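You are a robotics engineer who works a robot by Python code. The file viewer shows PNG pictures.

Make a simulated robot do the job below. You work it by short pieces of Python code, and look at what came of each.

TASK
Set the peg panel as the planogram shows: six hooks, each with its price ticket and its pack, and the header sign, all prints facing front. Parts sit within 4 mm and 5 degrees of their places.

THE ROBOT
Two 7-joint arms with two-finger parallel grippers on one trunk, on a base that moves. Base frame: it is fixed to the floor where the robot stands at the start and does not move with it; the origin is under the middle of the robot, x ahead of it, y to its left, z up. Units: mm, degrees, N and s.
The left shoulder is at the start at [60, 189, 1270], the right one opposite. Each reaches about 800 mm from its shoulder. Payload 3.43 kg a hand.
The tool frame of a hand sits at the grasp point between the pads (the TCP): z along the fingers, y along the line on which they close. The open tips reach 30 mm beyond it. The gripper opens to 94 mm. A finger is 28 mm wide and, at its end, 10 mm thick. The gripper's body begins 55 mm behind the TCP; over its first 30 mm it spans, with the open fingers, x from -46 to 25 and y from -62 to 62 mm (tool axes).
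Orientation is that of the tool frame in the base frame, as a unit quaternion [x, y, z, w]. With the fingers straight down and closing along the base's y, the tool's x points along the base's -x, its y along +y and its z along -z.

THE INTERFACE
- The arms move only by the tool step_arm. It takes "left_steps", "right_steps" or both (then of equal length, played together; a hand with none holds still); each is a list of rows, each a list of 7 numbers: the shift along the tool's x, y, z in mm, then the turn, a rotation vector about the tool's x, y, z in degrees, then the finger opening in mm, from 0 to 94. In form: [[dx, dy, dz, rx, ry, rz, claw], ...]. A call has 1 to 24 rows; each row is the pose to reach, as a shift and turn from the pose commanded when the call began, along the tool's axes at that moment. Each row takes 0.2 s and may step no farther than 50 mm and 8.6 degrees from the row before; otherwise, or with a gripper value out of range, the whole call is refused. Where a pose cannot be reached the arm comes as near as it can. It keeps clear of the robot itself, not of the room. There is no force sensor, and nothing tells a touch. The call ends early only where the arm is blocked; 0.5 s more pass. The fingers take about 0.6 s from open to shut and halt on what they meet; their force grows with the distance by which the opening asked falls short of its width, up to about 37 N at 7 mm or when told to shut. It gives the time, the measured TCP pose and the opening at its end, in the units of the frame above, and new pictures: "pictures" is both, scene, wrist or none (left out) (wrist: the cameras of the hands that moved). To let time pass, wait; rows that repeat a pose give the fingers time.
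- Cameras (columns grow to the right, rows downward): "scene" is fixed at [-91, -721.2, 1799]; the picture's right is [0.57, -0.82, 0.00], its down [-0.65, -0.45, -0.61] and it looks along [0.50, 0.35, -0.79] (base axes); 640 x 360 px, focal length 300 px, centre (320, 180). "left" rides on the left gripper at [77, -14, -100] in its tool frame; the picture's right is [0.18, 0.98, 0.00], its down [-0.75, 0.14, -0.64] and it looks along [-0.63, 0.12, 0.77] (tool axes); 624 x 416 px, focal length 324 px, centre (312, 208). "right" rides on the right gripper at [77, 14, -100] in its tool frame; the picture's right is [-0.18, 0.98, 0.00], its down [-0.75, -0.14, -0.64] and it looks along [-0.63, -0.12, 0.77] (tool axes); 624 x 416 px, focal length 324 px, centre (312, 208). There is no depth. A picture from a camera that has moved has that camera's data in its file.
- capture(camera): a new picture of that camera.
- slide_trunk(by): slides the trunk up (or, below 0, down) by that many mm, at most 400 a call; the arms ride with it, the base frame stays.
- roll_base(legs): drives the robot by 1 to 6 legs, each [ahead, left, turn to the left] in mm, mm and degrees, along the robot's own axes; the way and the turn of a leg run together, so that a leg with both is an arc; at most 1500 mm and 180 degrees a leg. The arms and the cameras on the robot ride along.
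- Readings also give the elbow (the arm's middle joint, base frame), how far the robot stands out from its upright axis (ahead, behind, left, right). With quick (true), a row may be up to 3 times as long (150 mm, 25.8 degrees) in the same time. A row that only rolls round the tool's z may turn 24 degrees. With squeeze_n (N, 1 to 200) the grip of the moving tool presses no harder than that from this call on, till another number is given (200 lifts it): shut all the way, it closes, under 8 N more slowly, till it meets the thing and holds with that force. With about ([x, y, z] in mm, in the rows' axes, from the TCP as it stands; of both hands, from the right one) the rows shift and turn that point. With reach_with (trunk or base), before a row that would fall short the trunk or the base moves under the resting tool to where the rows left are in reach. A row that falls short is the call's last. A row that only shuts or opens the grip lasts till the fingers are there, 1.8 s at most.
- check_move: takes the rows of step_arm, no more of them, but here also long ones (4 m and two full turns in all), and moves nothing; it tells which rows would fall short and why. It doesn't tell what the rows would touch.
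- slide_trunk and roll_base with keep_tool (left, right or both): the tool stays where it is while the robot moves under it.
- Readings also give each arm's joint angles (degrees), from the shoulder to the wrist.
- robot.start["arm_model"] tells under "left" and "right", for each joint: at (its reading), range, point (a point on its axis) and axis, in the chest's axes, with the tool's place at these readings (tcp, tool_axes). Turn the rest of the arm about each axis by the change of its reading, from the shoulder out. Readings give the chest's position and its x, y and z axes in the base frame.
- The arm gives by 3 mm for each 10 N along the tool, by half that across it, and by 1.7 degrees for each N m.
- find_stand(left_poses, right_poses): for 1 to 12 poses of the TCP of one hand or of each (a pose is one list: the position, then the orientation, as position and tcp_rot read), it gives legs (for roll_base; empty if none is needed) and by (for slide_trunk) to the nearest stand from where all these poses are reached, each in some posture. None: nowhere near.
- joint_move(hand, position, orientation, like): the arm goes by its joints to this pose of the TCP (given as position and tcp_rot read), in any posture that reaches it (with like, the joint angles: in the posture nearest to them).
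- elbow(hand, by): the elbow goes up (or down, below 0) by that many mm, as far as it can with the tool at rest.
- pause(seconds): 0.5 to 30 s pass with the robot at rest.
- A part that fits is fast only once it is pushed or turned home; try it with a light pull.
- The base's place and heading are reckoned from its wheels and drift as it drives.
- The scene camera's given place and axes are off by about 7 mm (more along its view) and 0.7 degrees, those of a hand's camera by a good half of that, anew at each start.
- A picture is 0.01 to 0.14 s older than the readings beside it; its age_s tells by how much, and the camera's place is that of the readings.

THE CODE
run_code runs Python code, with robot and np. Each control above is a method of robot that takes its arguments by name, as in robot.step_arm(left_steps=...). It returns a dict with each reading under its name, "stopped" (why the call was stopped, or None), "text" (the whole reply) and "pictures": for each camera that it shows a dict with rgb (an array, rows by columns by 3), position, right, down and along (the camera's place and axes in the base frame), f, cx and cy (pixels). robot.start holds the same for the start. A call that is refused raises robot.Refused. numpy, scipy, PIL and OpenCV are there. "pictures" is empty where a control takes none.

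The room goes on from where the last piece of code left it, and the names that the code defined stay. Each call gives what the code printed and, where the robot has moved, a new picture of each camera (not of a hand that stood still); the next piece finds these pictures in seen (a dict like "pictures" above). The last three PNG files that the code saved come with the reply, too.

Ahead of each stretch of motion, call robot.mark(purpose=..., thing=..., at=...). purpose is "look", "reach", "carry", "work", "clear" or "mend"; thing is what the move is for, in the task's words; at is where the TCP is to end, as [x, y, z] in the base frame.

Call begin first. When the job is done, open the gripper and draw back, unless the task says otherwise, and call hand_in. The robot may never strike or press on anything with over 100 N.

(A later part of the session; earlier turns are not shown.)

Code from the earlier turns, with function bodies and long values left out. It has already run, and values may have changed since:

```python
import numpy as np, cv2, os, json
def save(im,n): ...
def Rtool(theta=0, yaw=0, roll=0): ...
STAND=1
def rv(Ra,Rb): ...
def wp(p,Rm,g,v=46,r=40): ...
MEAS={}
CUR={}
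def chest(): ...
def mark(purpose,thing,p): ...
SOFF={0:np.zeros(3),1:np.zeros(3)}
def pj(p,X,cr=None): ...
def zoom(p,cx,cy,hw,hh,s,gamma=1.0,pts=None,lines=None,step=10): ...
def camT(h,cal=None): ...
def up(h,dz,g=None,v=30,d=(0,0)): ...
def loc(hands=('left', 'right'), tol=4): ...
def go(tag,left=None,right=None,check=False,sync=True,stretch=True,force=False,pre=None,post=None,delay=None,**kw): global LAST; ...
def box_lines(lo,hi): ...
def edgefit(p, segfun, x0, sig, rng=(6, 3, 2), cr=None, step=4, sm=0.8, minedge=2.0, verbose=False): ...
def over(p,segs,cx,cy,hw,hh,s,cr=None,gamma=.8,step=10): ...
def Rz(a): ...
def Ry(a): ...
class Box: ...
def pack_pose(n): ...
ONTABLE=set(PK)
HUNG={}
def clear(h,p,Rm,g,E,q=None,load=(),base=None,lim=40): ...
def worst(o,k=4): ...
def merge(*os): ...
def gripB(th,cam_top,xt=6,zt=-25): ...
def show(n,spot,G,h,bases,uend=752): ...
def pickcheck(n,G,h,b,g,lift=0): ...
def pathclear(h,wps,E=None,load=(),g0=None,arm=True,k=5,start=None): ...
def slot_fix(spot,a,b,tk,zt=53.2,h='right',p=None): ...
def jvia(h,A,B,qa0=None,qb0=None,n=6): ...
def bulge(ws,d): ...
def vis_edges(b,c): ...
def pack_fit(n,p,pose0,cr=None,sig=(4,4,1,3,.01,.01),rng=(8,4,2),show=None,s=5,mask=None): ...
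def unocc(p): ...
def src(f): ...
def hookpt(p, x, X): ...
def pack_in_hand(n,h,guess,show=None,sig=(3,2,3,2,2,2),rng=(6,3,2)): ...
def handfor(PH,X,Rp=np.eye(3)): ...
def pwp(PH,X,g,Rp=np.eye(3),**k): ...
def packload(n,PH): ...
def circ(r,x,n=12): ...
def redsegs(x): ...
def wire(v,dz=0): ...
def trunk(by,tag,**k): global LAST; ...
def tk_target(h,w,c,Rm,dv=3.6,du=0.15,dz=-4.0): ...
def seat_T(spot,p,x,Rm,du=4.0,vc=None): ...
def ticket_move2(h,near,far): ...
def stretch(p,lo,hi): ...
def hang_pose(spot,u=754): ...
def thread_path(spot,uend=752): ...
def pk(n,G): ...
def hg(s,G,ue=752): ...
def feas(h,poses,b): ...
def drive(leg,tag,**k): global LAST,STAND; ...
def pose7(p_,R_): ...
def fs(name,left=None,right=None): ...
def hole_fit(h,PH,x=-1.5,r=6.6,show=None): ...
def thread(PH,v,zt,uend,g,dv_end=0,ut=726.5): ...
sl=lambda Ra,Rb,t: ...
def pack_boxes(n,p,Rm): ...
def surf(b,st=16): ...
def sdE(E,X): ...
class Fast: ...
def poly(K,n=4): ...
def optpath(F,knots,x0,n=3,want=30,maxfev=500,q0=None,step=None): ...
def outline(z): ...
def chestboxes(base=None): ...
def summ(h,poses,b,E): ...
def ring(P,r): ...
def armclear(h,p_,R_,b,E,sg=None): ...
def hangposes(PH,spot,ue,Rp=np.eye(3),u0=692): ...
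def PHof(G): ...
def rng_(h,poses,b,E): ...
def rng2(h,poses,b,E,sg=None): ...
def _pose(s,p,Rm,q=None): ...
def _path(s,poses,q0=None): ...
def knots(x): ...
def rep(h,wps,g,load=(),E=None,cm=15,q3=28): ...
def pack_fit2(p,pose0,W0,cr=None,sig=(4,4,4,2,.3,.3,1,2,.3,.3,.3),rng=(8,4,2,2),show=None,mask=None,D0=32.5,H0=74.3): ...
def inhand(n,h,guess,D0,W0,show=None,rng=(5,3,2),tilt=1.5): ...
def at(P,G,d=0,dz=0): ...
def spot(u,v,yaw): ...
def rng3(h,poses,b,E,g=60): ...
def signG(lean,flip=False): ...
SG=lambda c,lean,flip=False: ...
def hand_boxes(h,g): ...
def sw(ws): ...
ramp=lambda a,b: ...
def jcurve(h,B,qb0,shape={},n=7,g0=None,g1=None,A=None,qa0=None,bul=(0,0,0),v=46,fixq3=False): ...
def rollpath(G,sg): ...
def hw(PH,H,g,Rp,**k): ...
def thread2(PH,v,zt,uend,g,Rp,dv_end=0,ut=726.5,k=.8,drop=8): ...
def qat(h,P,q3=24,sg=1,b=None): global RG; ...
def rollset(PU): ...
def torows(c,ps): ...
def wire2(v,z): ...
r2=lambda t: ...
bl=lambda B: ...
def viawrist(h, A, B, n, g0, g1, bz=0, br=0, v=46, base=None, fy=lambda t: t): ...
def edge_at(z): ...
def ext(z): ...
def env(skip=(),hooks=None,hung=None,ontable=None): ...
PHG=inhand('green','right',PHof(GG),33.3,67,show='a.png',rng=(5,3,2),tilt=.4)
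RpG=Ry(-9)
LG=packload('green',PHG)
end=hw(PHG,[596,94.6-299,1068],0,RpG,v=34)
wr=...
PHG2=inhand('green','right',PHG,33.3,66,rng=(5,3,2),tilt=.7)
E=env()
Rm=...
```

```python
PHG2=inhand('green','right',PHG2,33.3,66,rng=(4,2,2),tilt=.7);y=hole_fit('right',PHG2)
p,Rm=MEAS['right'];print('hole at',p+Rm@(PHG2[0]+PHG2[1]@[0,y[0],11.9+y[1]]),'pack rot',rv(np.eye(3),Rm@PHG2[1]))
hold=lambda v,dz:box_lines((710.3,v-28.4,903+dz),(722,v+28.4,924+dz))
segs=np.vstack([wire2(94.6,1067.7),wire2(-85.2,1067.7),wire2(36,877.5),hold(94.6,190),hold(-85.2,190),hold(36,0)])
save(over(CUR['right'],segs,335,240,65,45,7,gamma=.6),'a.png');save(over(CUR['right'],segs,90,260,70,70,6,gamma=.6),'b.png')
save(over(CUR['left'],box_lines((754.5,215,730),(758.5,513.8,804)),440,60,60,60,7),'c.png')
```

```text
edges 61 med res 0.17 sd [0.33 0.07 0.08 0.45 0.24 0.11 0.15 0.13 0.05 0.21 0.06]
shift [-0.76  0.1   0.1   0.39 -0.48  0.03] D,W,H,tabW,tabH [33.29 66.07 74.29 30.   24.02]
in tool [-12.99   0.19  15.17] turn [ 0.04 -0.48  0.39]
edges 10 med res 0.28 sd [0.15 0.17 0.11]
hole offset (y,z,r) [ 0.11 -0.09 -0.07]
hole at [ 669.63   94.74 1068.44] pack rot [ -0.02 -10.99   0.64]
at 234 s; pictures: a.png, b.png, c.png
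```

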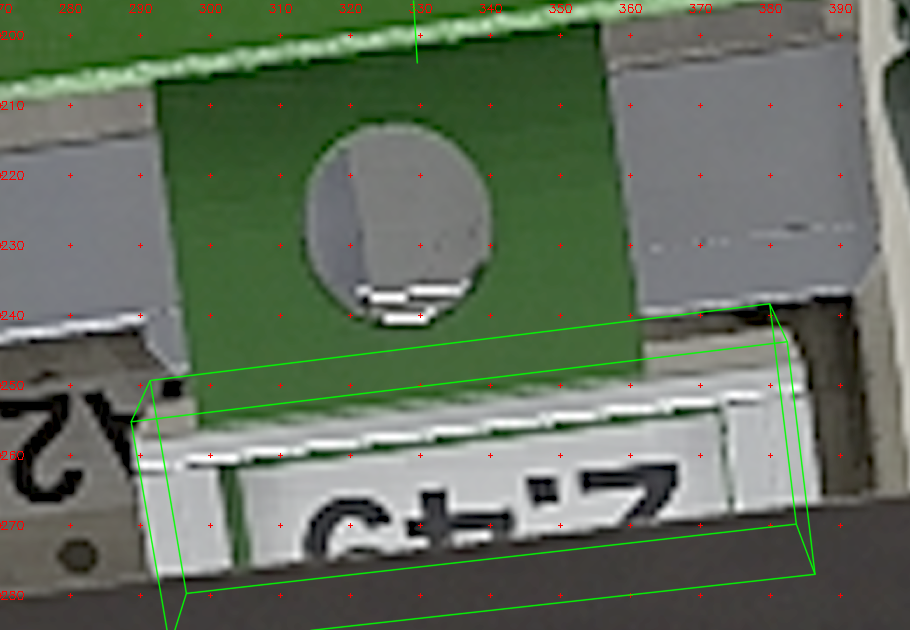

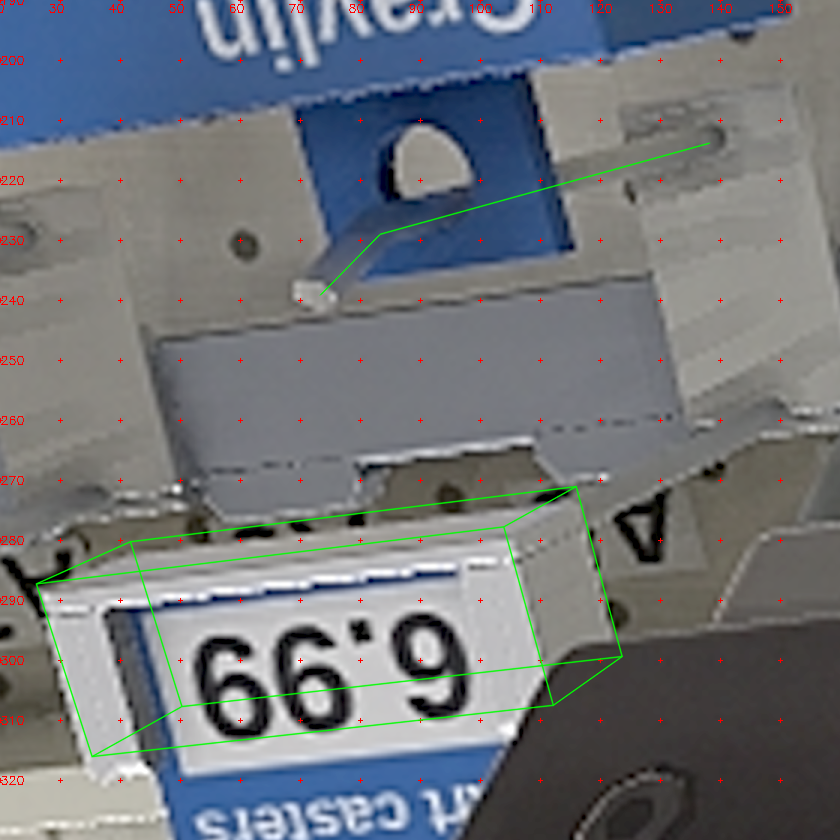

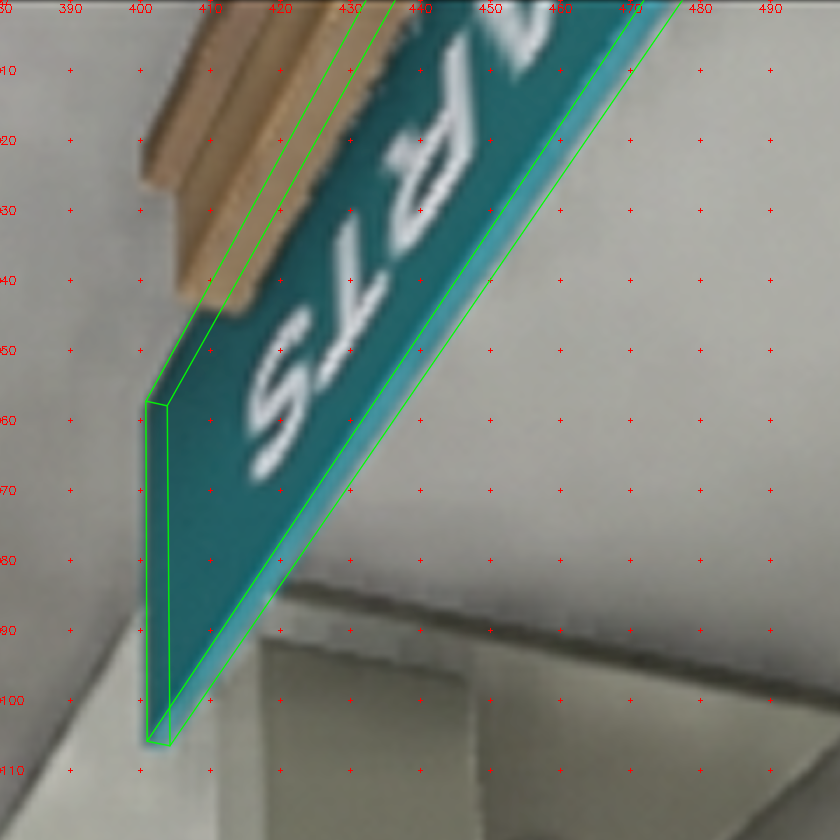

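```python
PHG=PHG2;RpG=Ry(-3)
wr=[hw(PHG,[700,94.9,1068.2],0,Ry(-5),v=22),hw(PHG,[715,94.9,1068],0,RpG,v=10)]
wl=[wp(*SG([754,372,852],30),30,v=40)]
pathclear('right',wr,load=LG,g0=66);pathclear('left',wl)
mark('carry','green pack (box latches)',wr[-1]['p'])
go('gr_tip',left=wl,right=wr)
loc(('right',),4)
p,Rm=MEAS['right'];print('hole at',p+Rm@(PHG[0]+PHG[1]@[0,0,11.9]))
save(over(CUR['right'],segs,327,225,35,25,12,gamma=.6),'a.png')
save(over(CUR['left'],box_lines((754.5,215,730),(758.5,513.8,804)),312,130,130,130,4,step=20),'c.png')
```

```text
right clearance [('green', 'A1lowwire', 1.2), ('tip', 'A1lowwire', 7.1), ('greentab', 'A1lowwire', 8.2), ('greentab', 'A1holder', 11.3), ('finger', 'A1lowwire', 11.5)] end q [-43.   7.  60.  90.  62. -38. -26.]
left clearance [] end q [  27.   73.   16.   51. -149.  -59.   42.]
7 rows, t 236.0
gr_tip {'left': 175, 'right': 176}
  left meas [753.62 387.35 878.12] -cmd [-0.38  0.35  0.14] rot [ 0.08 -0.17 -0.04] grip 30.5 q [27.7, 76.5, 6.8, 58.5, -148.3, -57.5, 40.4]
  right meas [ 694.27   95.41 1055.73] -cmd [-1.41  0.79  0.63] rot [-0.07 -0.13 -0.24] grip 65.6 q [-43.6, 12.4, 50.4, 96.8, 58.9, -39.5, -22.3]
holes 176 15 16
  right loc [ 695.98   94.88 1055.71] -cmd [0.3  0.26 0.61] rot [-0.02 -0.16 -0.18] dp [ 0.42 -0.28 -0.07  0.01 -0.02  0.01]
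hole at [ 715.27   95.23 1068.67]
at 236 s; pictures: scene, right, left, a.png, c.png
```

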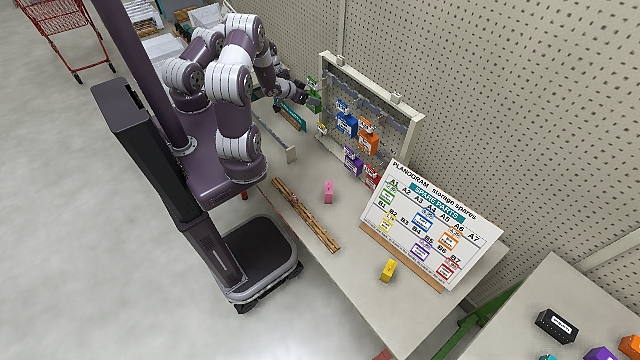

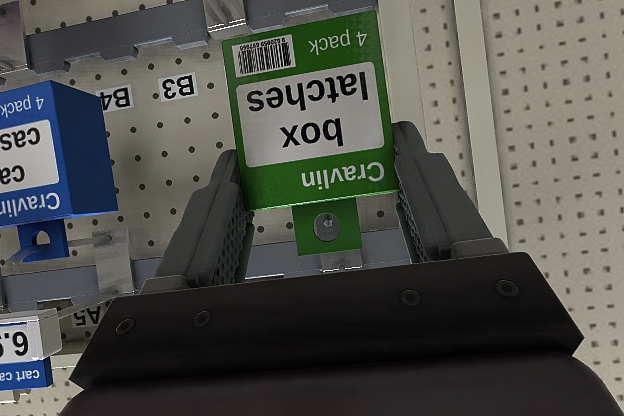

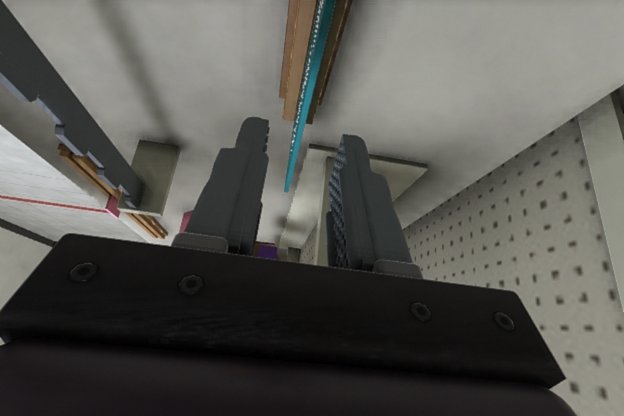

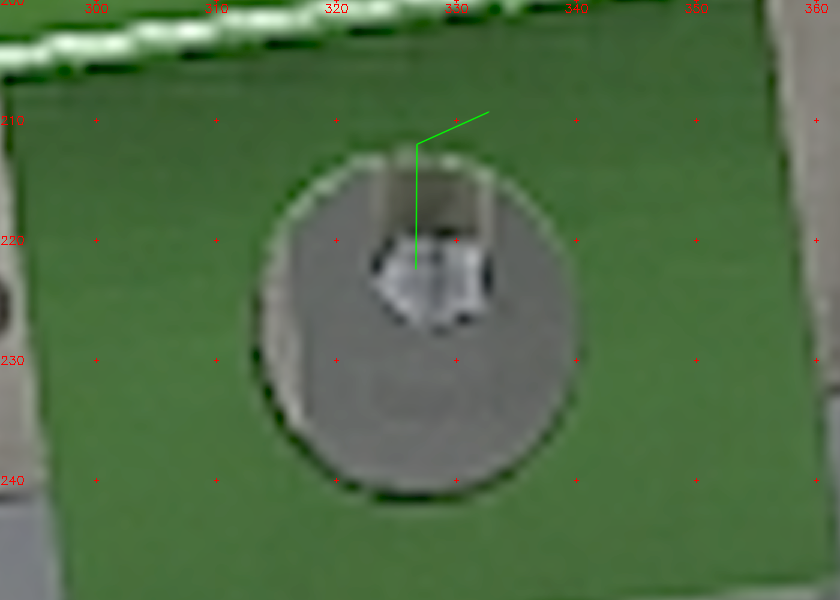

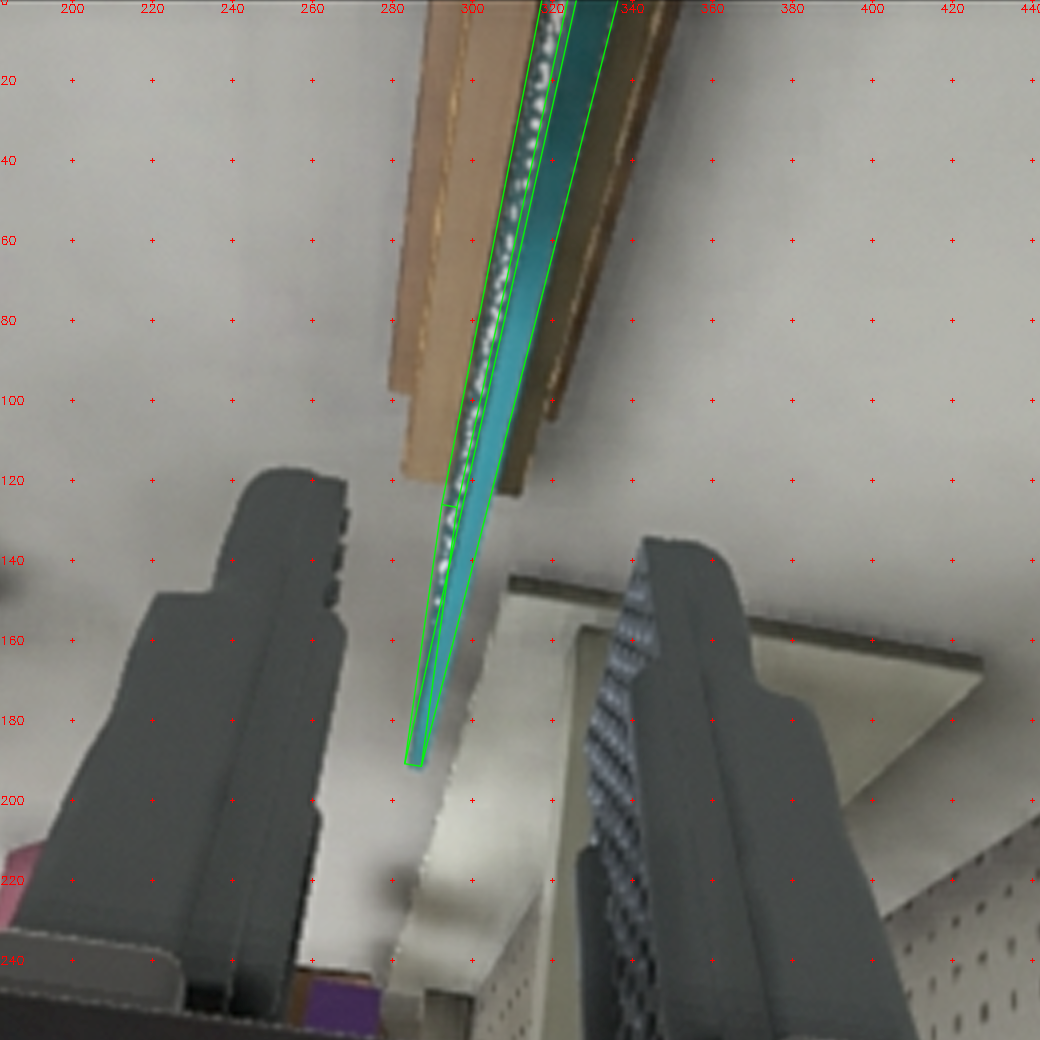

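```python
def signsegs(x,front=True):
    # du,dv,dz,yaw,lean,thick
    R_=Rz(x[3])@Ry(x[4]);c=np.array([756.5+x[0],364.4+x[1],804+x[2]]);t=1.9+x[5]/2;P=lambda a,b,c_:c+R_@[a,b,c_]
    S=[(P(s*t,b0,0),P(s*t,b0+40,0)) for s in(1,) for b0 in(-149.4,-110,-70,-30,10)]+[(P(-t,b0,0),P(-t,b0+40,0)) for b0 in(-149.4,-110,-70,-30,10)]+[(P(-t,-149.4,0),P(-t,-149.4,-74))]
    return np.array(S)
x=edgefit(CUR['left'],signsegs,np.zeros(6),[3,.3,.3,1,1,.5],rng=(2,1.5,1),step=4,sm=.6,verbose=True);print(x)
RpE=Ry(-10.5)
wr=[hw(PHG,[727,95.3,1067.8],0,Ry(-3),v=7,r=4),hw(PHG,[738,95.3,1063.3],0,Ry(-4),v=7,r=4),hw(PHG,[748,95.3,1063],0,RpE,v=12,r=2),hw(PHG,[748,95.3,1060.2],0,RpE,v=3.5)]
wl=[wp(*SG([756.5+x[0],358,800],30),24,v=26),wp(*SG([756.5+x[0],350,768],30),22,v=14)]
pathclear('right',wr,g0=78);pathclear('left',wl)
mark('carry','green pack (box latches)',wr[-1]['p'])
go('gr_thr',left=wl,right=wr)
PHG3=inhand('green','right',PHG,33.3,66,rng=(4,2,2),tilt=.7)
p,Rm=MEAS['right'];print('hole at',p+Rm@(PHG3[0]+PHG3[1]@[0,0,11.9]))
save(over(CUR['right'],wire2(95.3,1068),327,225,50,40,8,gamma=.6),'a.png')
save(over(CUR['left'],signsegs(x),312,140,130,140,4,step=20),'c.png')
```

```text
edges 33 med res 0.21 sd [0.07 0.3  0.3  0.09 0.48 0.13]
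[-0.25  0.   -0.    0.2  -2.21  1.05]
right clearance [('finger', 'A1lowwire', -3.3), ('tip', 'A1lowwire', 0.9), ('bump', 'A1holder', 4.3), ('bump', 'A1ticket', 6.8), ('finger', 'A1holder', 14.0)] end q [-41.  20.  52.  90.  50. -47. -16.]
left clearance [('finger', 'sign', 4.9), ('tip', 'sign', 6.9), ('camera', 'sign', 19.1), ('block', 'sign', 26.1), ('carrier', 'sign', 27.7)] end q [  25.   91.    8.   43. -147.  -56.   42.]
8 rows, t 238.7
gr_thr {'left': 177, 'right': 178}
  left meas [756.52 364.95 795.79] -cmd [ 0.27 -0.05  1.8 ] rot [ 0.02 -0.01 -0.23] grip 22.6 q [25.5, 91.6, 5.1, 46.6, -146.8, -55.4, 41.1]
  right meas [ 729.93   93.71 1043.53] -cmd [-0.6  -1.31 -1.36] rot [ 0.17 -0.04  0.25] grip 65.6 q [-41.3, 18.5, 53.4, 89.1, 51.6, -46.6, -17.0]
edges 61 med res 0.1 sd [0.33 0.07 0.09 0.47 0.33 0.12 0.15 0.11 0.05 0.22 0.05]
shift [ 1.65 -0.14 -0.07 -0.05  1.94  0.08] D,W,H,tabW,tabH [33.3  66.02 74.3  30.47 24.  ]
in tool [-14.01   0.04  16.47] turn [ 0.08  1.94 -0.05]
hole at [ 749.42   93.71 1059.14]
at 239 s; pictures: scene, right, left, a.png, c.png
```

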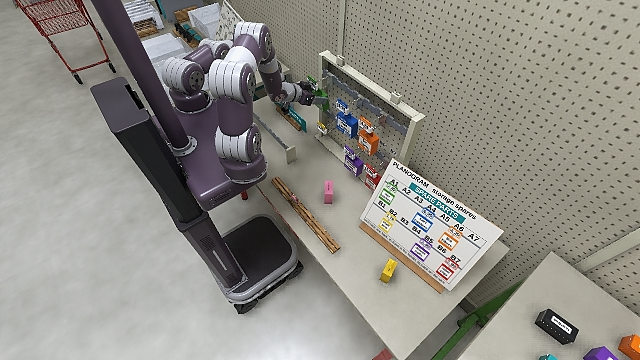

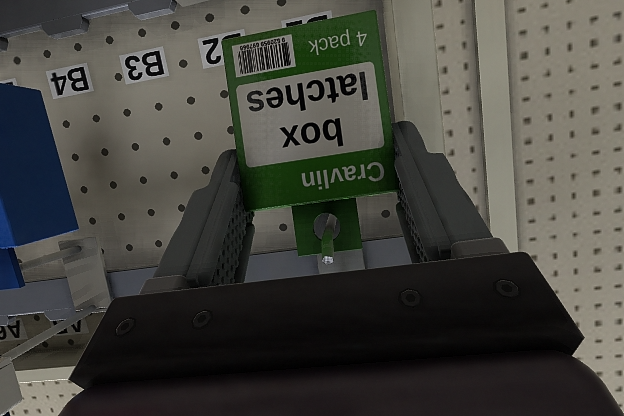

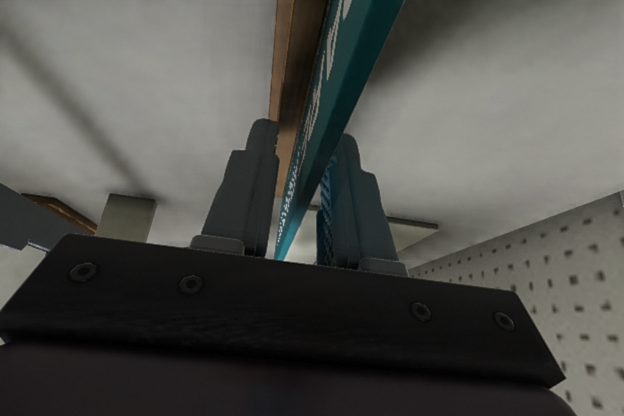

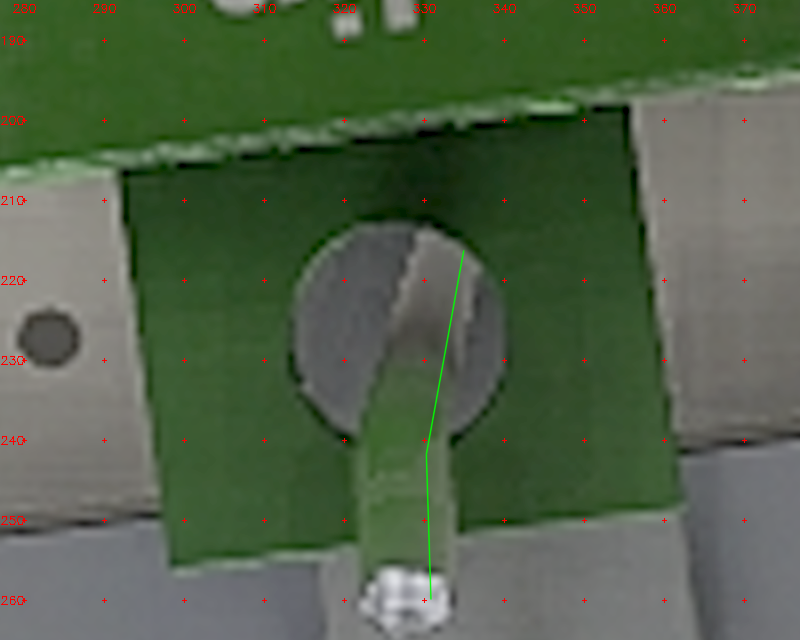

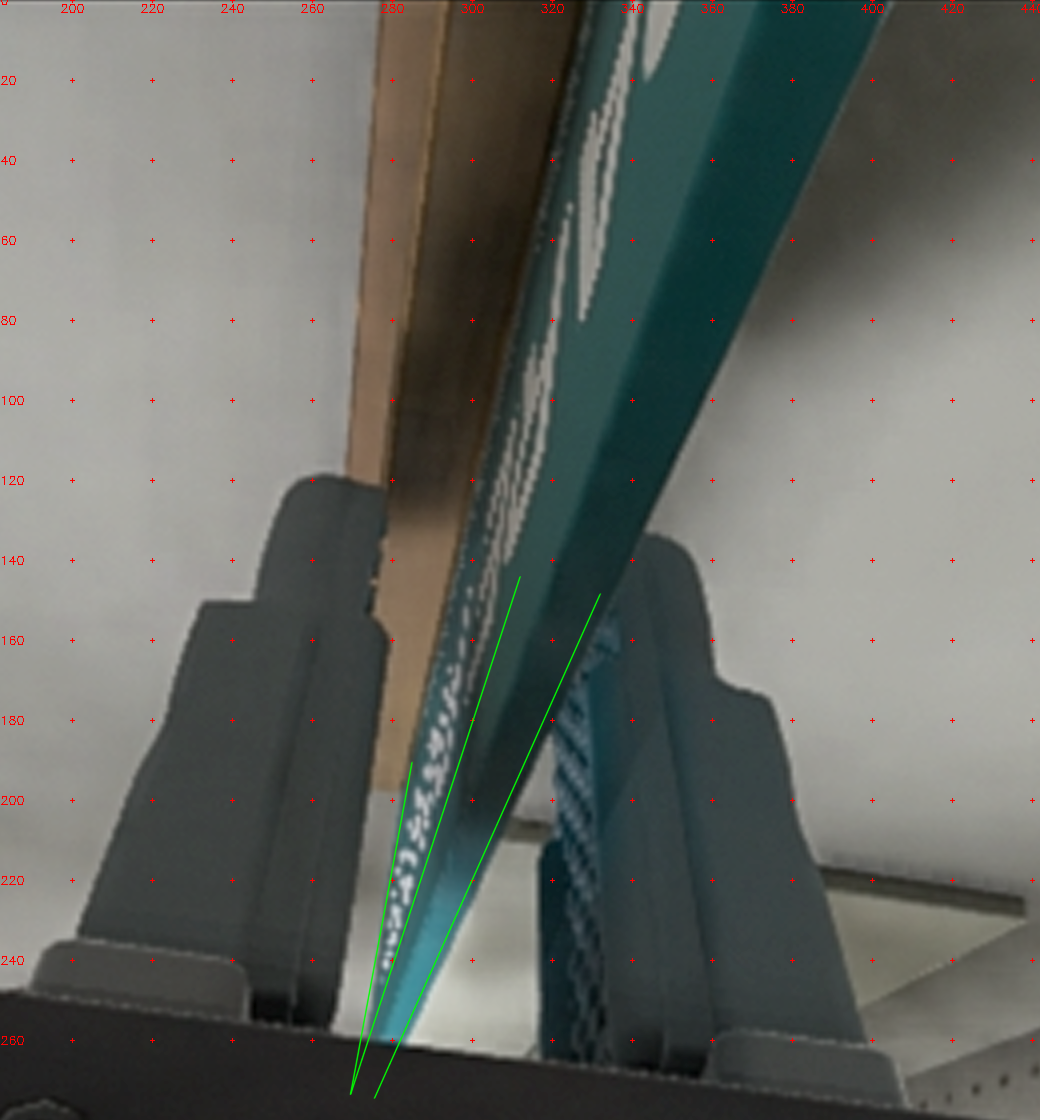

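```python
HUNG['green']='A1';E=env();p,Rm=MEAS['right']
GY=gripB(61,False,3,-20);Py=pack_pose('yellow');B=at(Py,GY,36,30)
w0=wp(p+[-78,0,0],Rm,78,v=28,r=22)
wr=[w0,wp([628,-90,975],sl(Rm,B[1],.55),78,r=80),wp([570,-340,895],sl(Rm,B[1],.92),78,r=80),wp(*B,76,v=40)]
rep('right',wr,78)
go('t',right=wr+[wp(*at(Py,GY),76,v=20)],check=True)
```

```text
[ 717   94 1044] [('green', 2), ('A1holder', 18)] [-42, 19, 52, 93, 51, -49, -14]
[ 690   94 1044] [('green', 15), ('greentab', 37)] [-46, 20, 48, 100, 51, -52, -10]
[ 661   91 1043] [('green', 43), ('chestplate', 45)] [-50, 29, 32, 116, 52, -58, -3]
[ 647   59 1030] [('chestplate', 32), ('A1lowwire', 51)] [-50, 34, 28, 121, 56, -62, 3]
[ 642   20 1016] [('chestplate', 31), ('green', 50)] [-48, 37, 28, 122, 60, -63, 7]
[ 637  -18 1002] [('chestplate', 34), ('B2ticket', 52)] [-45, 40, 28, 123, 64, -65, 11]
[632 -58 987] [('chestplate', 40), ('blue', 52)] [-41, 44, 28, 123, 66, -66, 15]
[ 624 -101  972] [('chestplate', 44), ('blue', 56)] [-36, 48, 28, 123, 65, -67, 20]
[ 616 -143  958] [('B5ticket', 42), ('B5holder', 45)] [-29, 52, 28, 124, 63, -70, 24]
[ 606 -186  944] [('chestplate', 47), ('B5ticket', 48)] [-21, 56, 28, 124, 58, -73, 27]
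[ 596 -228  931] [('chestplate', 49), ('B7holder', 56)] [-11, 59, 28, 123, 53, -77, 28]
[ 586 -271  917] [('chestplate', 53), ('B7holder', 65)] [0, 62, 28, 121, 48, -80, 27]
[ 577 -312  904] [('chestplate', 58), ('pinktab', 68)] [10, 65, 28, 118, 43, -82, 24]
[ 568 -352  890] [('chestplate', 68), ('pinktab', 69)] [20, 67, 28, 114, 37, -83, 20]
[ 560 -391  877] [('plano', 83), ('chestplate', 84)] [30, 68, 28, 110, 31, -83, 15]
[ 553 -428  864] [('rail', 75), ('chestplate', 84)] [38, 70, 28, 105, 26, -81, 11]
[ 546 -465  851] [('rail', 62), ('yellow', 63)] [45, 71, 28, 99, 21, -78, 7]
[ 540 -496  840] [('yellow', 35), ('yellowtab', 40)] [50, 73, 28, 93, 18, -74, 5]
[ 538 -508  836] [('yellow', 26), ('yellowtab', 34)] [51, 74, 28, 90, 17, -72, 4]
t 21 rows: every row is in reach
at 239 s; pictures: scene
```

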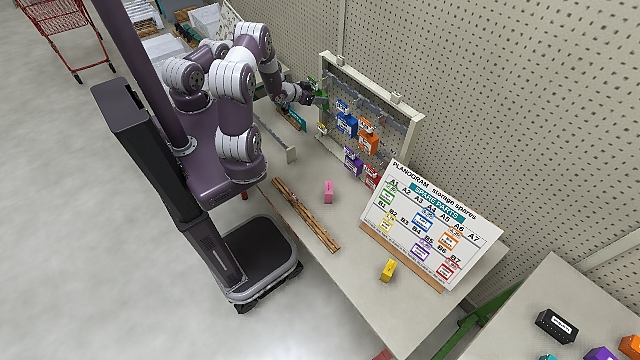

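```python
mark('reach','yellow pack (shelf pins)',wr[-1]['p'])
go('ye_pre',right=wr,pre={'right':78})
pr=CUR['right']
Pym=pack_fit2(pr,Py,60,sig=(4,4,1,3,.1,.1,.3,.7,.2,.3,.3),mask=unocc(pr),D0=33.3,show='a.png');print(Pym[0],rv(np.eye(3),Pym[1]))
```

```text
20 rows, t 244.0
ye_pre {'left': 179, 'right': 180}
  right meas [ 538.42 -507.73  836.5 ] -cmd [0.61 0.71 0.2 ] rot [ 0.32 -0.   -0.43] grip 76.5 q [50.6, 53.7, 66.0, 62.2, 19.1, -62.8, 0.3]
edges 41 med res 0.1 sd [1.84 0.17 0.24 0.75 0.34 0.11 0.3  0.69 0.2  0.28 0.31]
shift [ 0.15  0.61 -0.53  0.35 -0.83 -0.04] D,W,H,tabW,tabH [33.32 59.37 74.3  31.97 24.44]
[ 557.33 -559.73  793.77] [ -0.53  -0.7  -69.45]
at 244 s; pictures: scene, right, a.png
```

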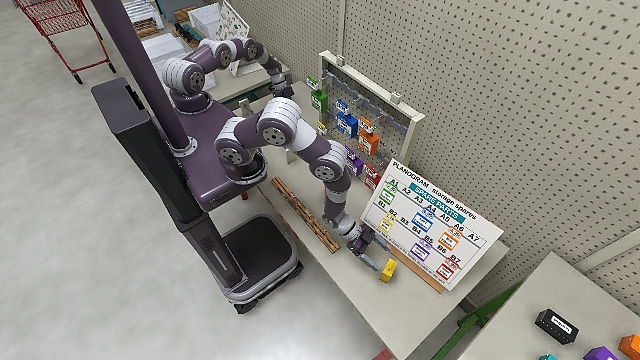

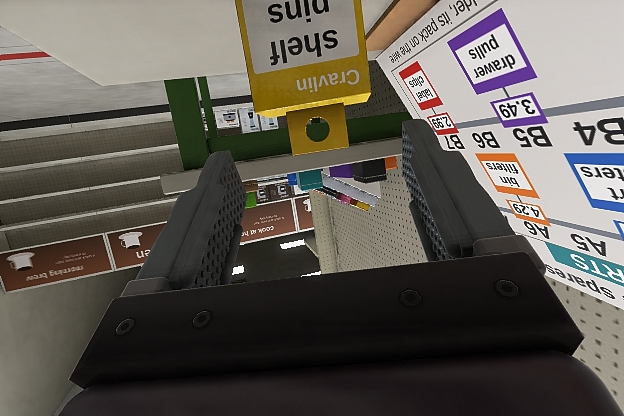

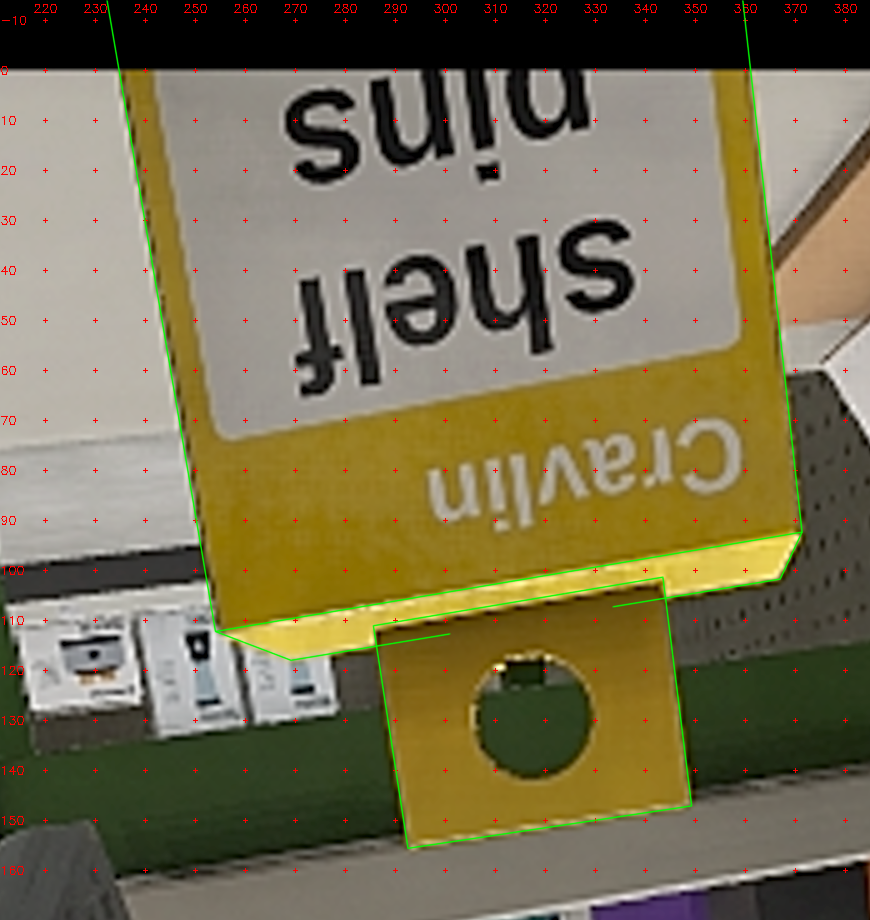

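```python
Py=(np.array([557.3,-559.7,794.0]),Rz(-69.5))
wr=[wp(*at(Py,GY,20,12),76,v=28),wp(*at(Py,GY),75,v=16)]
pathclear('right',wr,k=5)
mark('reach','yellow pack (shelf pins)',wr[-1]['p'])
go('ye_grip',right=wr,post={'right':0})
PHY=inhand('yellow','right',PHof(GY),33.3,56.5,show='a.png',rng=(5,3,2),tilt=.4);print(PHof(GY)[0])
ONTABLE.discard('yellow');E=env();LY=packload('yellow',PHY);p,Rm=MEAS['right']
for pit in (0,-2):
  for ue in (749,752):
    th=thread2(PHY,36,877.5,ue,0,Ry(pit));print(pit,ue,worst(merge(*[clear('right',w['p'],w['R'],g,E) for w in th for g in (56,68)]),4))
end=hw(PHY,[694,36,878.5],0,np.eye(3),v=24)
wr=[up('right',35,0,v=18),wp([575,-380,893],sl(Rm,end['R'],.15),0,v=42,r=80),wp([622,-130,915],sl(Rm,end['R'],.6),0,v=42,r=80),wp([645,20,880],end['R'],0,v=40,r=30),end];wr[0]['r']=17
rep('right',wr,56,load=LY);go('t',right=wr+thread2(PHY,36,877.5,751,0,np.eye(3)),check=True)
```

```text
right clearance [('finger', 'yellow', 5.1), ('tip', 'yellow', 7.0), ('camera', 'rail', 15.7), ('finger', 'yellowtab', 19.4), ('tip', 'yellowtab', 21.1)] end q [ 53.  68.  64.  42.  18. -55.  -2.]
6 rows, t 246.1
ye_grip {'left': 181, 'right': 182}
  right meas [ 548.24 -538.43  788.29] -cmd [-0.92 -0.5  -0.25] rot [-0.24  0.17  0.33] grip 55.2 q [53.1, 69.0, 58.0, 49.8, 16.6, -57.7, -0.6]
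edges 48 med res 0.05 sd [0.24 0.08 0.06 0.6  0.27 0.12 0.15 0.16 0.05 0.23 0.05]
shift [ 0.39  0.38  0.34  0.37 -0.04 -0.37] D,W,H,tabW,tabH [33.3  55.47 74.3  29.87 24.  ]
in tool [-16.52   0.38  17.85] turn [-0.37 -0.04  0.37]
[-16.04   0.    17.68]
0 749 [('bump', 'B2holder', 10.8), ('bump', 'B2ticket', 13.3), ('finger', 'B2holder', 19.7), ('block', 'B2holder', 21.6)]
0 752 [('bump', 'B2holder', 7.8), ('bump', 'B2ticket', 10.3), ('finger', 'B2holder', 18.2), ('block', 'B2holder', 18.6)]
-2 749 [('bump', 'B2holder', 12.5), ('bump', 'B2ticket', 15.0), ('finger', 'B2holder', 21.4), ('finger', 'B2lowwire', 22.6)]
-2 752 [('bump', 'B2holder', 9.5), ('bump', 'B2ticket', 12.0), ('block', 'B2holder', 19.7), ('finger', 'B2holder', 20.0)]
[ 548 -538  800] [('table', 12), ('rail', 24)] [53, 68, 56, 54, 16, -59, 0]
[ 549 -534  821] [('table', 33), ('rail', 36)] [53, 68, 44, 71, 16, -64, 1]
[ 555 -501  840] [('table', 51), ('rail', 51)] [49, 72, 28, 92, 16, -72, 4]
[ 561 -463  856] [('planobase', 65), ('table', 68)] [44, 70, 28, 100, 18, -77, 7]
[ 567 -425  872] [('plano', 69), ('planobase', 78)] [38, 68, 28, 107, 21, -82, 9]
[ 574 -386  885] [('plano', 63), ('chestplate', 78)] [31, 67, 28, 112, 24, -86, 13]
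[ 582 -346  894] [('plano', 55), ('chestplate', 57)] [23, 66, 28, 117, 27, -88, 16]
[ 589 -305  900] [('chestplate', 44), ('plano', 46)] [14, 67, 28, 120, 30, -90, 20]
[ 597 -264  903] [('chestplate', 39), ('plano', 62)] [5, 67, 28, 122, 34, -91, 23]
[ 605 -223  907] [('chestplate', 34), ('pinktab', 51)] [-5, 66, 28, 123, 38, -89, 26]
[ 612 -182  910] [('chestplate', 31), ('pinktab', 34)] [-15, 66, 28, 123, 42, -87, 27]
[ 619 -141  910] [('pinktab', 25), ('chestplate', 30)] [-23, 65, 28, 122, 44, -85, 27]
[ 626 -101  906] [('pinktab', 27), ('chestplate', 30)] [-30, 65, 28, 120, 44, -83, 26]
[632 -62 899] [('chestplate', 33), ('B5holder', 49)] [-35, 65, 28, 117, 43, -82, 24]
[638 -25 890] [('B2holder', 29), ('B2ticket', 33)] [-38, 66, 28, 114, 40, -82, 21]
[645  12 881] [('B2holder', 29), ('B2ticket', 32)] [-41, 67, 28, 110, 37, -80, 18]
[661  30 868] [('B2holder', 25), ('B2lowwire', 25)] [-41, 68, 28, 104, 36, -77, 14]
[670  36 861] [('B2lowwire', 15), ('B2holder', 19)] [-40, 69, 28, 101, 36, -76, 13]
t 26 rows: every row is in reach
at 246 s; pictures: scene, right, a.png
```

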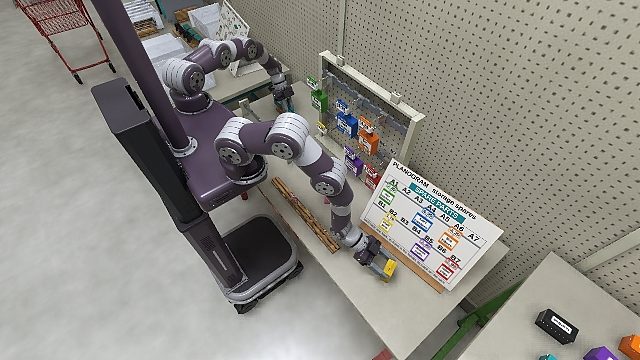

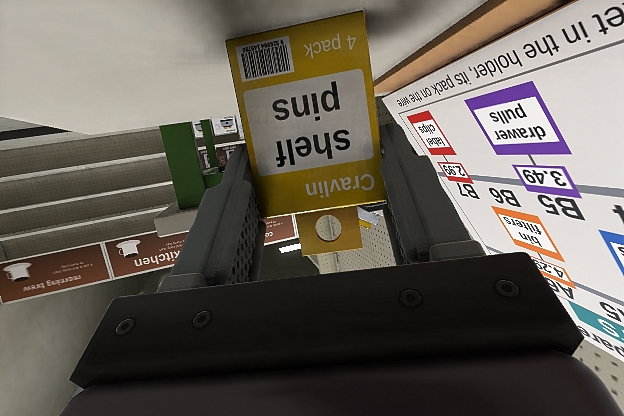

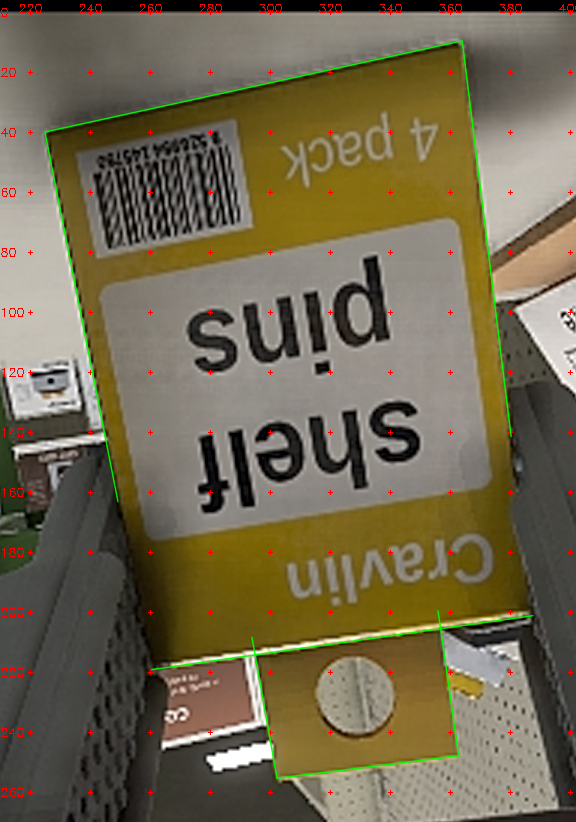

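```python
wr[2]['p']=wr[2]['p']+[0,0,8];wr[1]['p']=wr[1]['p']+[0,0,5];wr[-1]=hw(PHY,[700,35.5,878.5],0,np.eye(3),v=22)
mark('carry','yellow pack (shelf pins)',wr[-1]['p'])
go('ye_pre2',right=wr)
loc(('right',),5)
PHY2=inhand('yellow','right',PHY,33.3,55.4,rng=(4,2,2),tilt=.7);y=hole_fit('right',PHY2)
p,Rm=MEAS['right'];print('hole at',p+Rm@(PHY2[0]+PHY2[1]@[0,y[0],11.9+y[1]]),'pack rot',rv(np.eye(3),Rm@PHY2[1]))
segs=np.vstack([wire2(36,877.5),wire2(-145.5,877.5),hold(36,0)])
save(over(CUR['right'],segs,327,235,70,45,7,gamma=.7),'a.png')
```

```text
19 rows, t 250.7
ye_pre2 {'left': 183, 'right': 184}
  right meas [676.75  34.03 860.53] -cmd [ 0.39 -1.28 -0.29] rot [ 0.22 -0.13 -0.24] grip 54.7 q [-39.8, 45.7, 70.3, 68.8, 38.5, -64.8, 3.6]
holes 184 27 28
  right loc [677.21  35.83 860.42] -cmd [ 0.84  0.52 -0.4 ] rot [ 0.17 -0.13 -0.16] dp [ 0.11  0.97 -0.09  0.09  0.    0.06]
edges 48 med res 0.06 sd [0.4  0.09 0.08 0.62 0.45 0.13 0.15 0.11 0.05 0.24 0.05]
shift [-0.07 -0.08 -0.   -0.11 -0.19 -0.02] D,W,H,tabW,tabH [33.29 55.37 74.3  29.86 24.  ]
in tool [-16.49   0.3   17.8 ] turn [-0.02 -0.19 -0.11]
edges 10 med res 0.28 sd [0.18 0.16 0.12]
hole offset (y,z,r) [0.02 0.62 0.06]
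hole at [700.69  36.01 878.76] pack rot [-0.25 -0.31 -0.18]
at 251 s; pictures: scene, right, a.png
```

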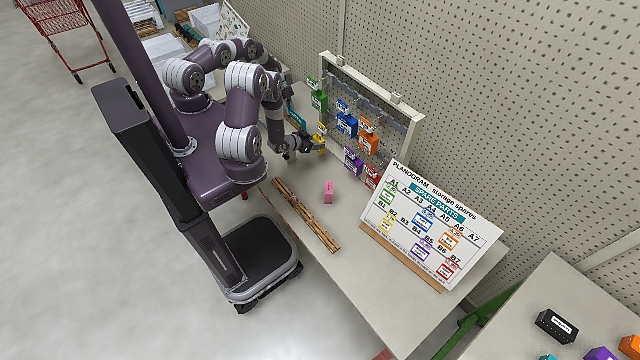

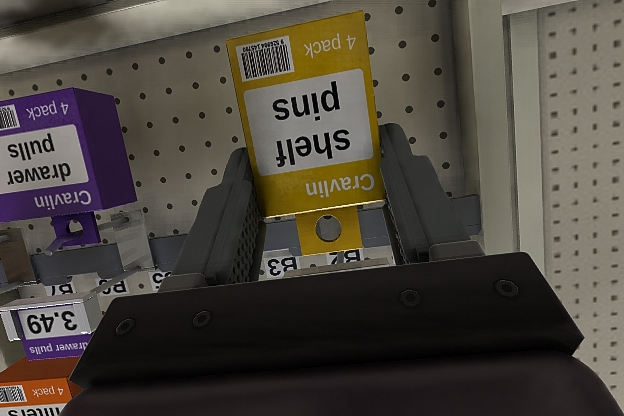

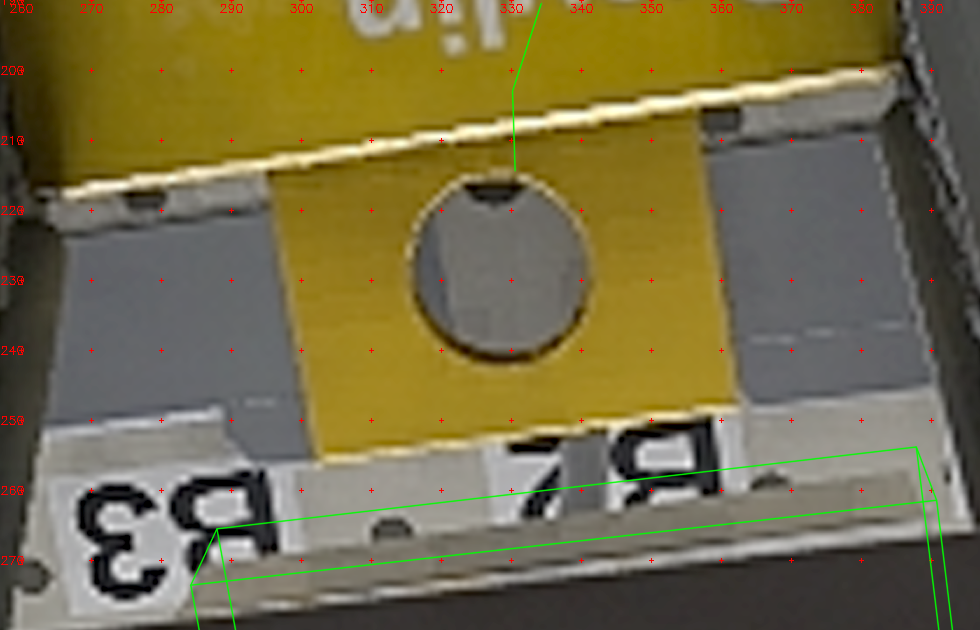

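```python
PHY=(PHY2[0]+PHY2[1]@[0,0,.3],PHY2[1])
wr=thread2(PHY,34.8,877.7,751,0,np.eye(3),drop=7.6)[1:];wr[0]['v']=10
wr=[hw(PHY,[719,34.8,877.9],0,np.eye(3),v=12,r=4)]+wr;wr[1]['v']=6.5
mark('carry','yellow pack (shelf pins)',wr[-1]['p'])
go('ye_thr',right=wr,post={'left':0})
PHY3=inhand('yellow','right',PHY2,33.3,55.4,rng=(4,2,2),tilt=.7)
p,Rm=MEAS['right'];print('hole at',p+Rm@(PHY3[0]+PHY3[1]@[0,0,12.2]))
save(over(CUR['right'],wire2(34.6,877.5),327,230,50,40,8,gamma=.7),'a.png')
save(zoom(CUR['left'],312,140,130,140,4,gamma=.6,step=20),'c.png')
```

```text
10 rows, t 253.2
ye_thr {'left': 185, 'right': 186}
  left meas [756.33 364.76 793.42] -cmd [ 0.42 -1.41  0.11] rot [-0.27  0.13  0.15] grip 7.5 q [25.4, 89.5, 8.1, 45.7, -146.8, -55.2, 41.1]
  right meas [727.95  34.83 852.02] -cmd [ 0.53  0.19 -0.18] rot [0.25 0.29 0.12] grip 54.7 q [-33.2, 50.8, 64.8, 62.8, 33.8, -59.3, -0.6]
edges 48 med res 0.14 sd [0.31 0.08 0.08 0.64 0.45 0.13 0.15 0.15 0.05 0.22 0.05]
shift [-0.78  0.05  0.01 -0.25 -1.29 -0.15] D,W,H,tabW,tabH [33.29 55.48 74.29 29.55 24.01]
in tool [-16.12   0.34  17.11] turn [-0.15 -1.29 -0.25]
hole at [750.57  34.97 869.81]
at 253 s; pictures: scene, right, left, a.png, c.png
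```

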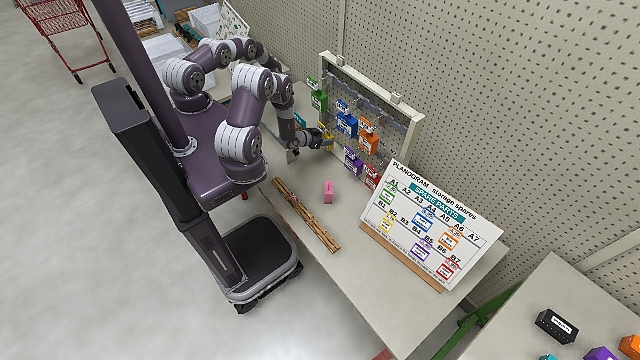

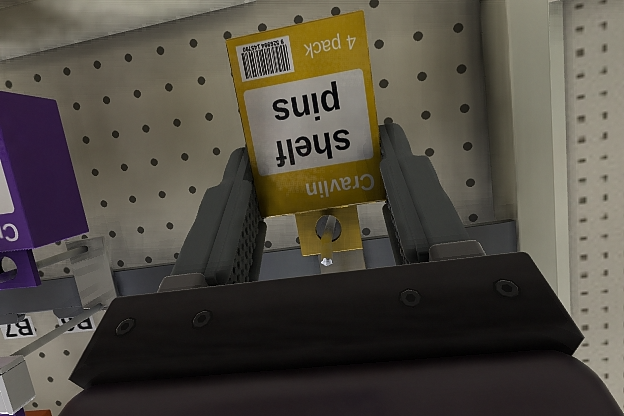

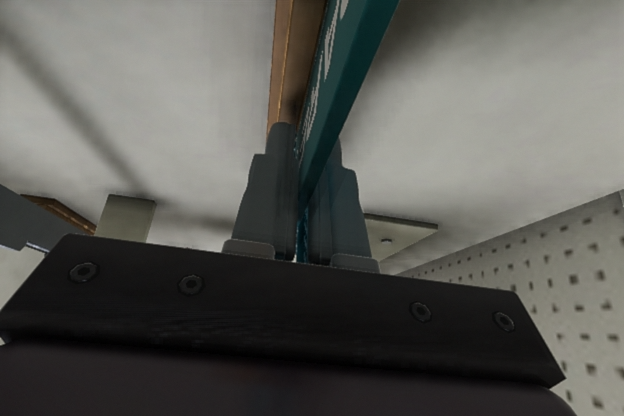

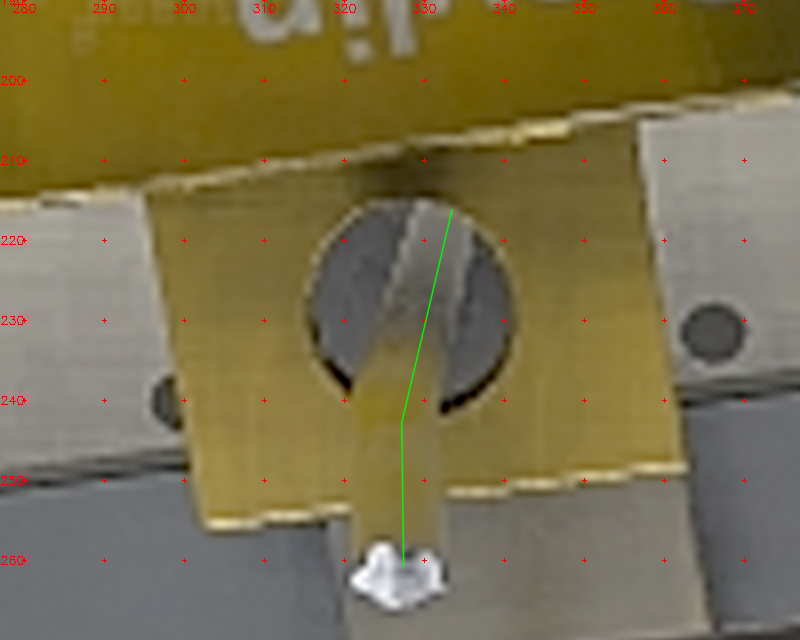

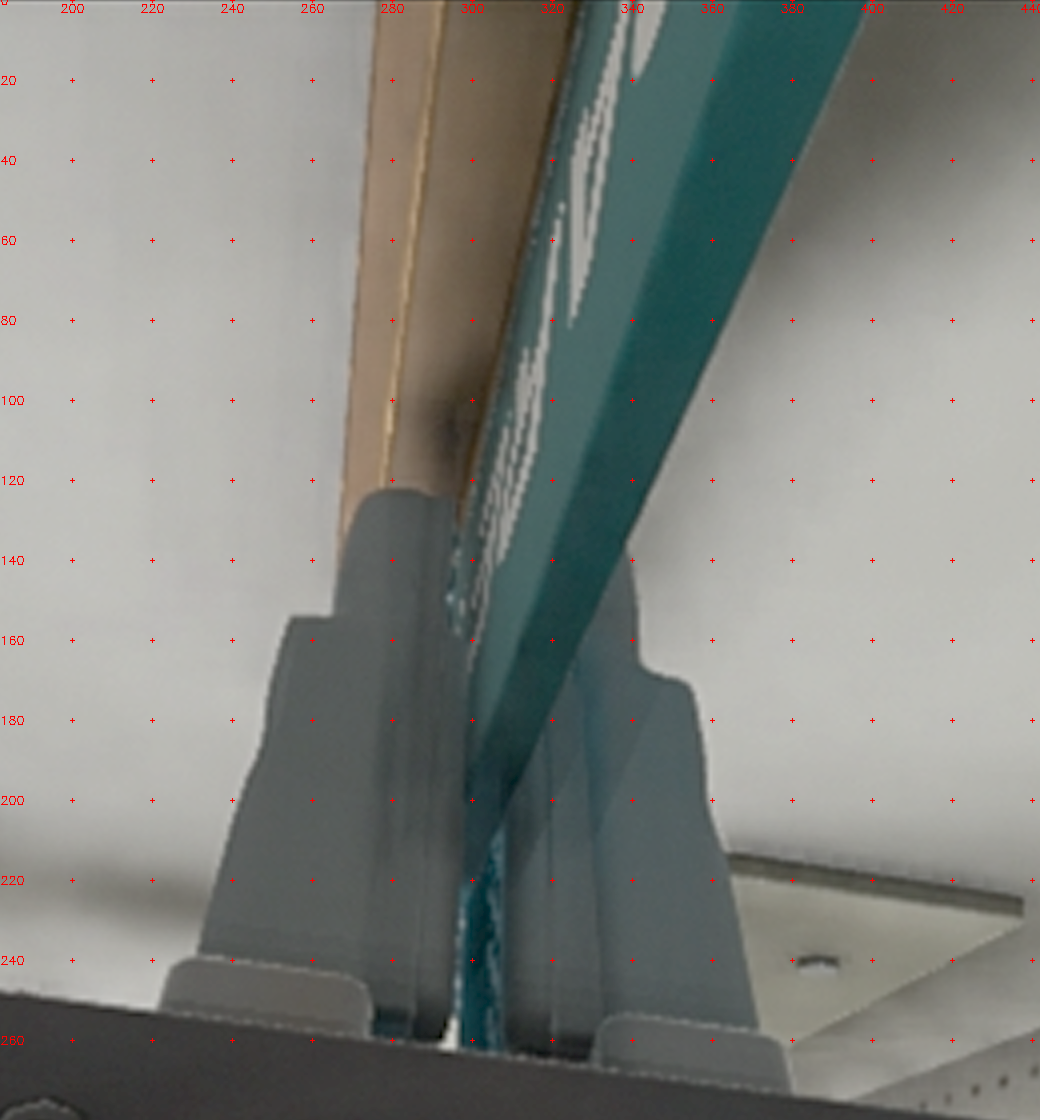

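```python
HUNG['yellow']='B2';E=env(skip=('sign',));RISE=170
p,Rm=MEAS['left'];S0=(np.array([p[0],364.4,804.]),np.eye(3));PHS=(Rm.T@(S0[0]-p)*[1,0,1],PHof((np.zeros(3),signG(30)))[1]);print(PHS[0],rv(PHS[1],Rm.T))
LS=[Box('sign',(-2,-149.5,-74),(2,149.5,0),*PHS)]
def campose(h,p,Rm): t,Rc=camT(h);return p+Rm@t,Rm@Rc
pts=np.array([[818,65,1199],[818,-237,1199],[822,-86,1290]])
for P,th,yw in(((672,-145,1150),75,0),((660,-30,1150),75,-12),((660,-25,1120),75,-12),((655,-20,1090),78,-10),((660,-25,1170),70,-12)):
    R_=Rtool(th,yw);P=np.array(P,float);cr=campose('right',P,R_);P0=P-[0,0,RISE]
    print(P,th,yw,np.round(cr[0]),np.round(pj(CUR['right'],pts,cr)).tolist(),rng3('right',[(P0,R_)],chest(),E,20),worst(merge(*[clear('right',P0+[0,0,z],R_,16,E) for z in range(0,171,17)]),2))
```

```text
[-5.59  0.   -8.99] [-0.1   0.11 -0.14]
[ 672. -145. 1150.] 75 0 [ 552. -132. 1098.] [[595.0, 145.0], [233.0, 198.0], [407.0, 259.0]] (m15 e108 c 49)    [('tip', 'A4holder', 12.4), ('tip', 'A6holder', 13.1)]
[ 660.  -30. 1150.] 75 -12 [ 545.    8. 1098.] [[490.0, 166.0], [178.0, 189.0], [326.0, 257.0]] (m29 e153 c 42)    [('tip', 'A4holder', 22.1), ('tip', 'A4ticket', 25.4)]
[ 660.  -25. 1120.] 75 -12 [ 545.   13. 1068.] [[482.0, 200.0], [183.0, 214.0], [326.0, 280.0]] (m29 e144 c 52)    [('tip', 'A4holder', 23.2), ('tip', 'A4ticket', 26.6)]
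[ 655.  -20. 1090.] 78 -10 [ 542.   13. 1032.] [[463.0, 217.0], [182.0, 228.0], [321.0, 287.0]] (m24 e140 c 63)    [('tip', 'B2holder', 23.7), ('tip', 'B2ticket', 27.7)]
[ 660.  -25. 1170.] 70 -12 [ 541.   13. 1129.] [[485.0, 157.0], [172.0, 188.0], [321.0, 259.0]] (m37 e172 c 46)    [('tip', 'A4holder', 22.8), ('tip', 'A4ticket', 26.3)]
at 253 s; pictures: none, as the robot has not moved
```

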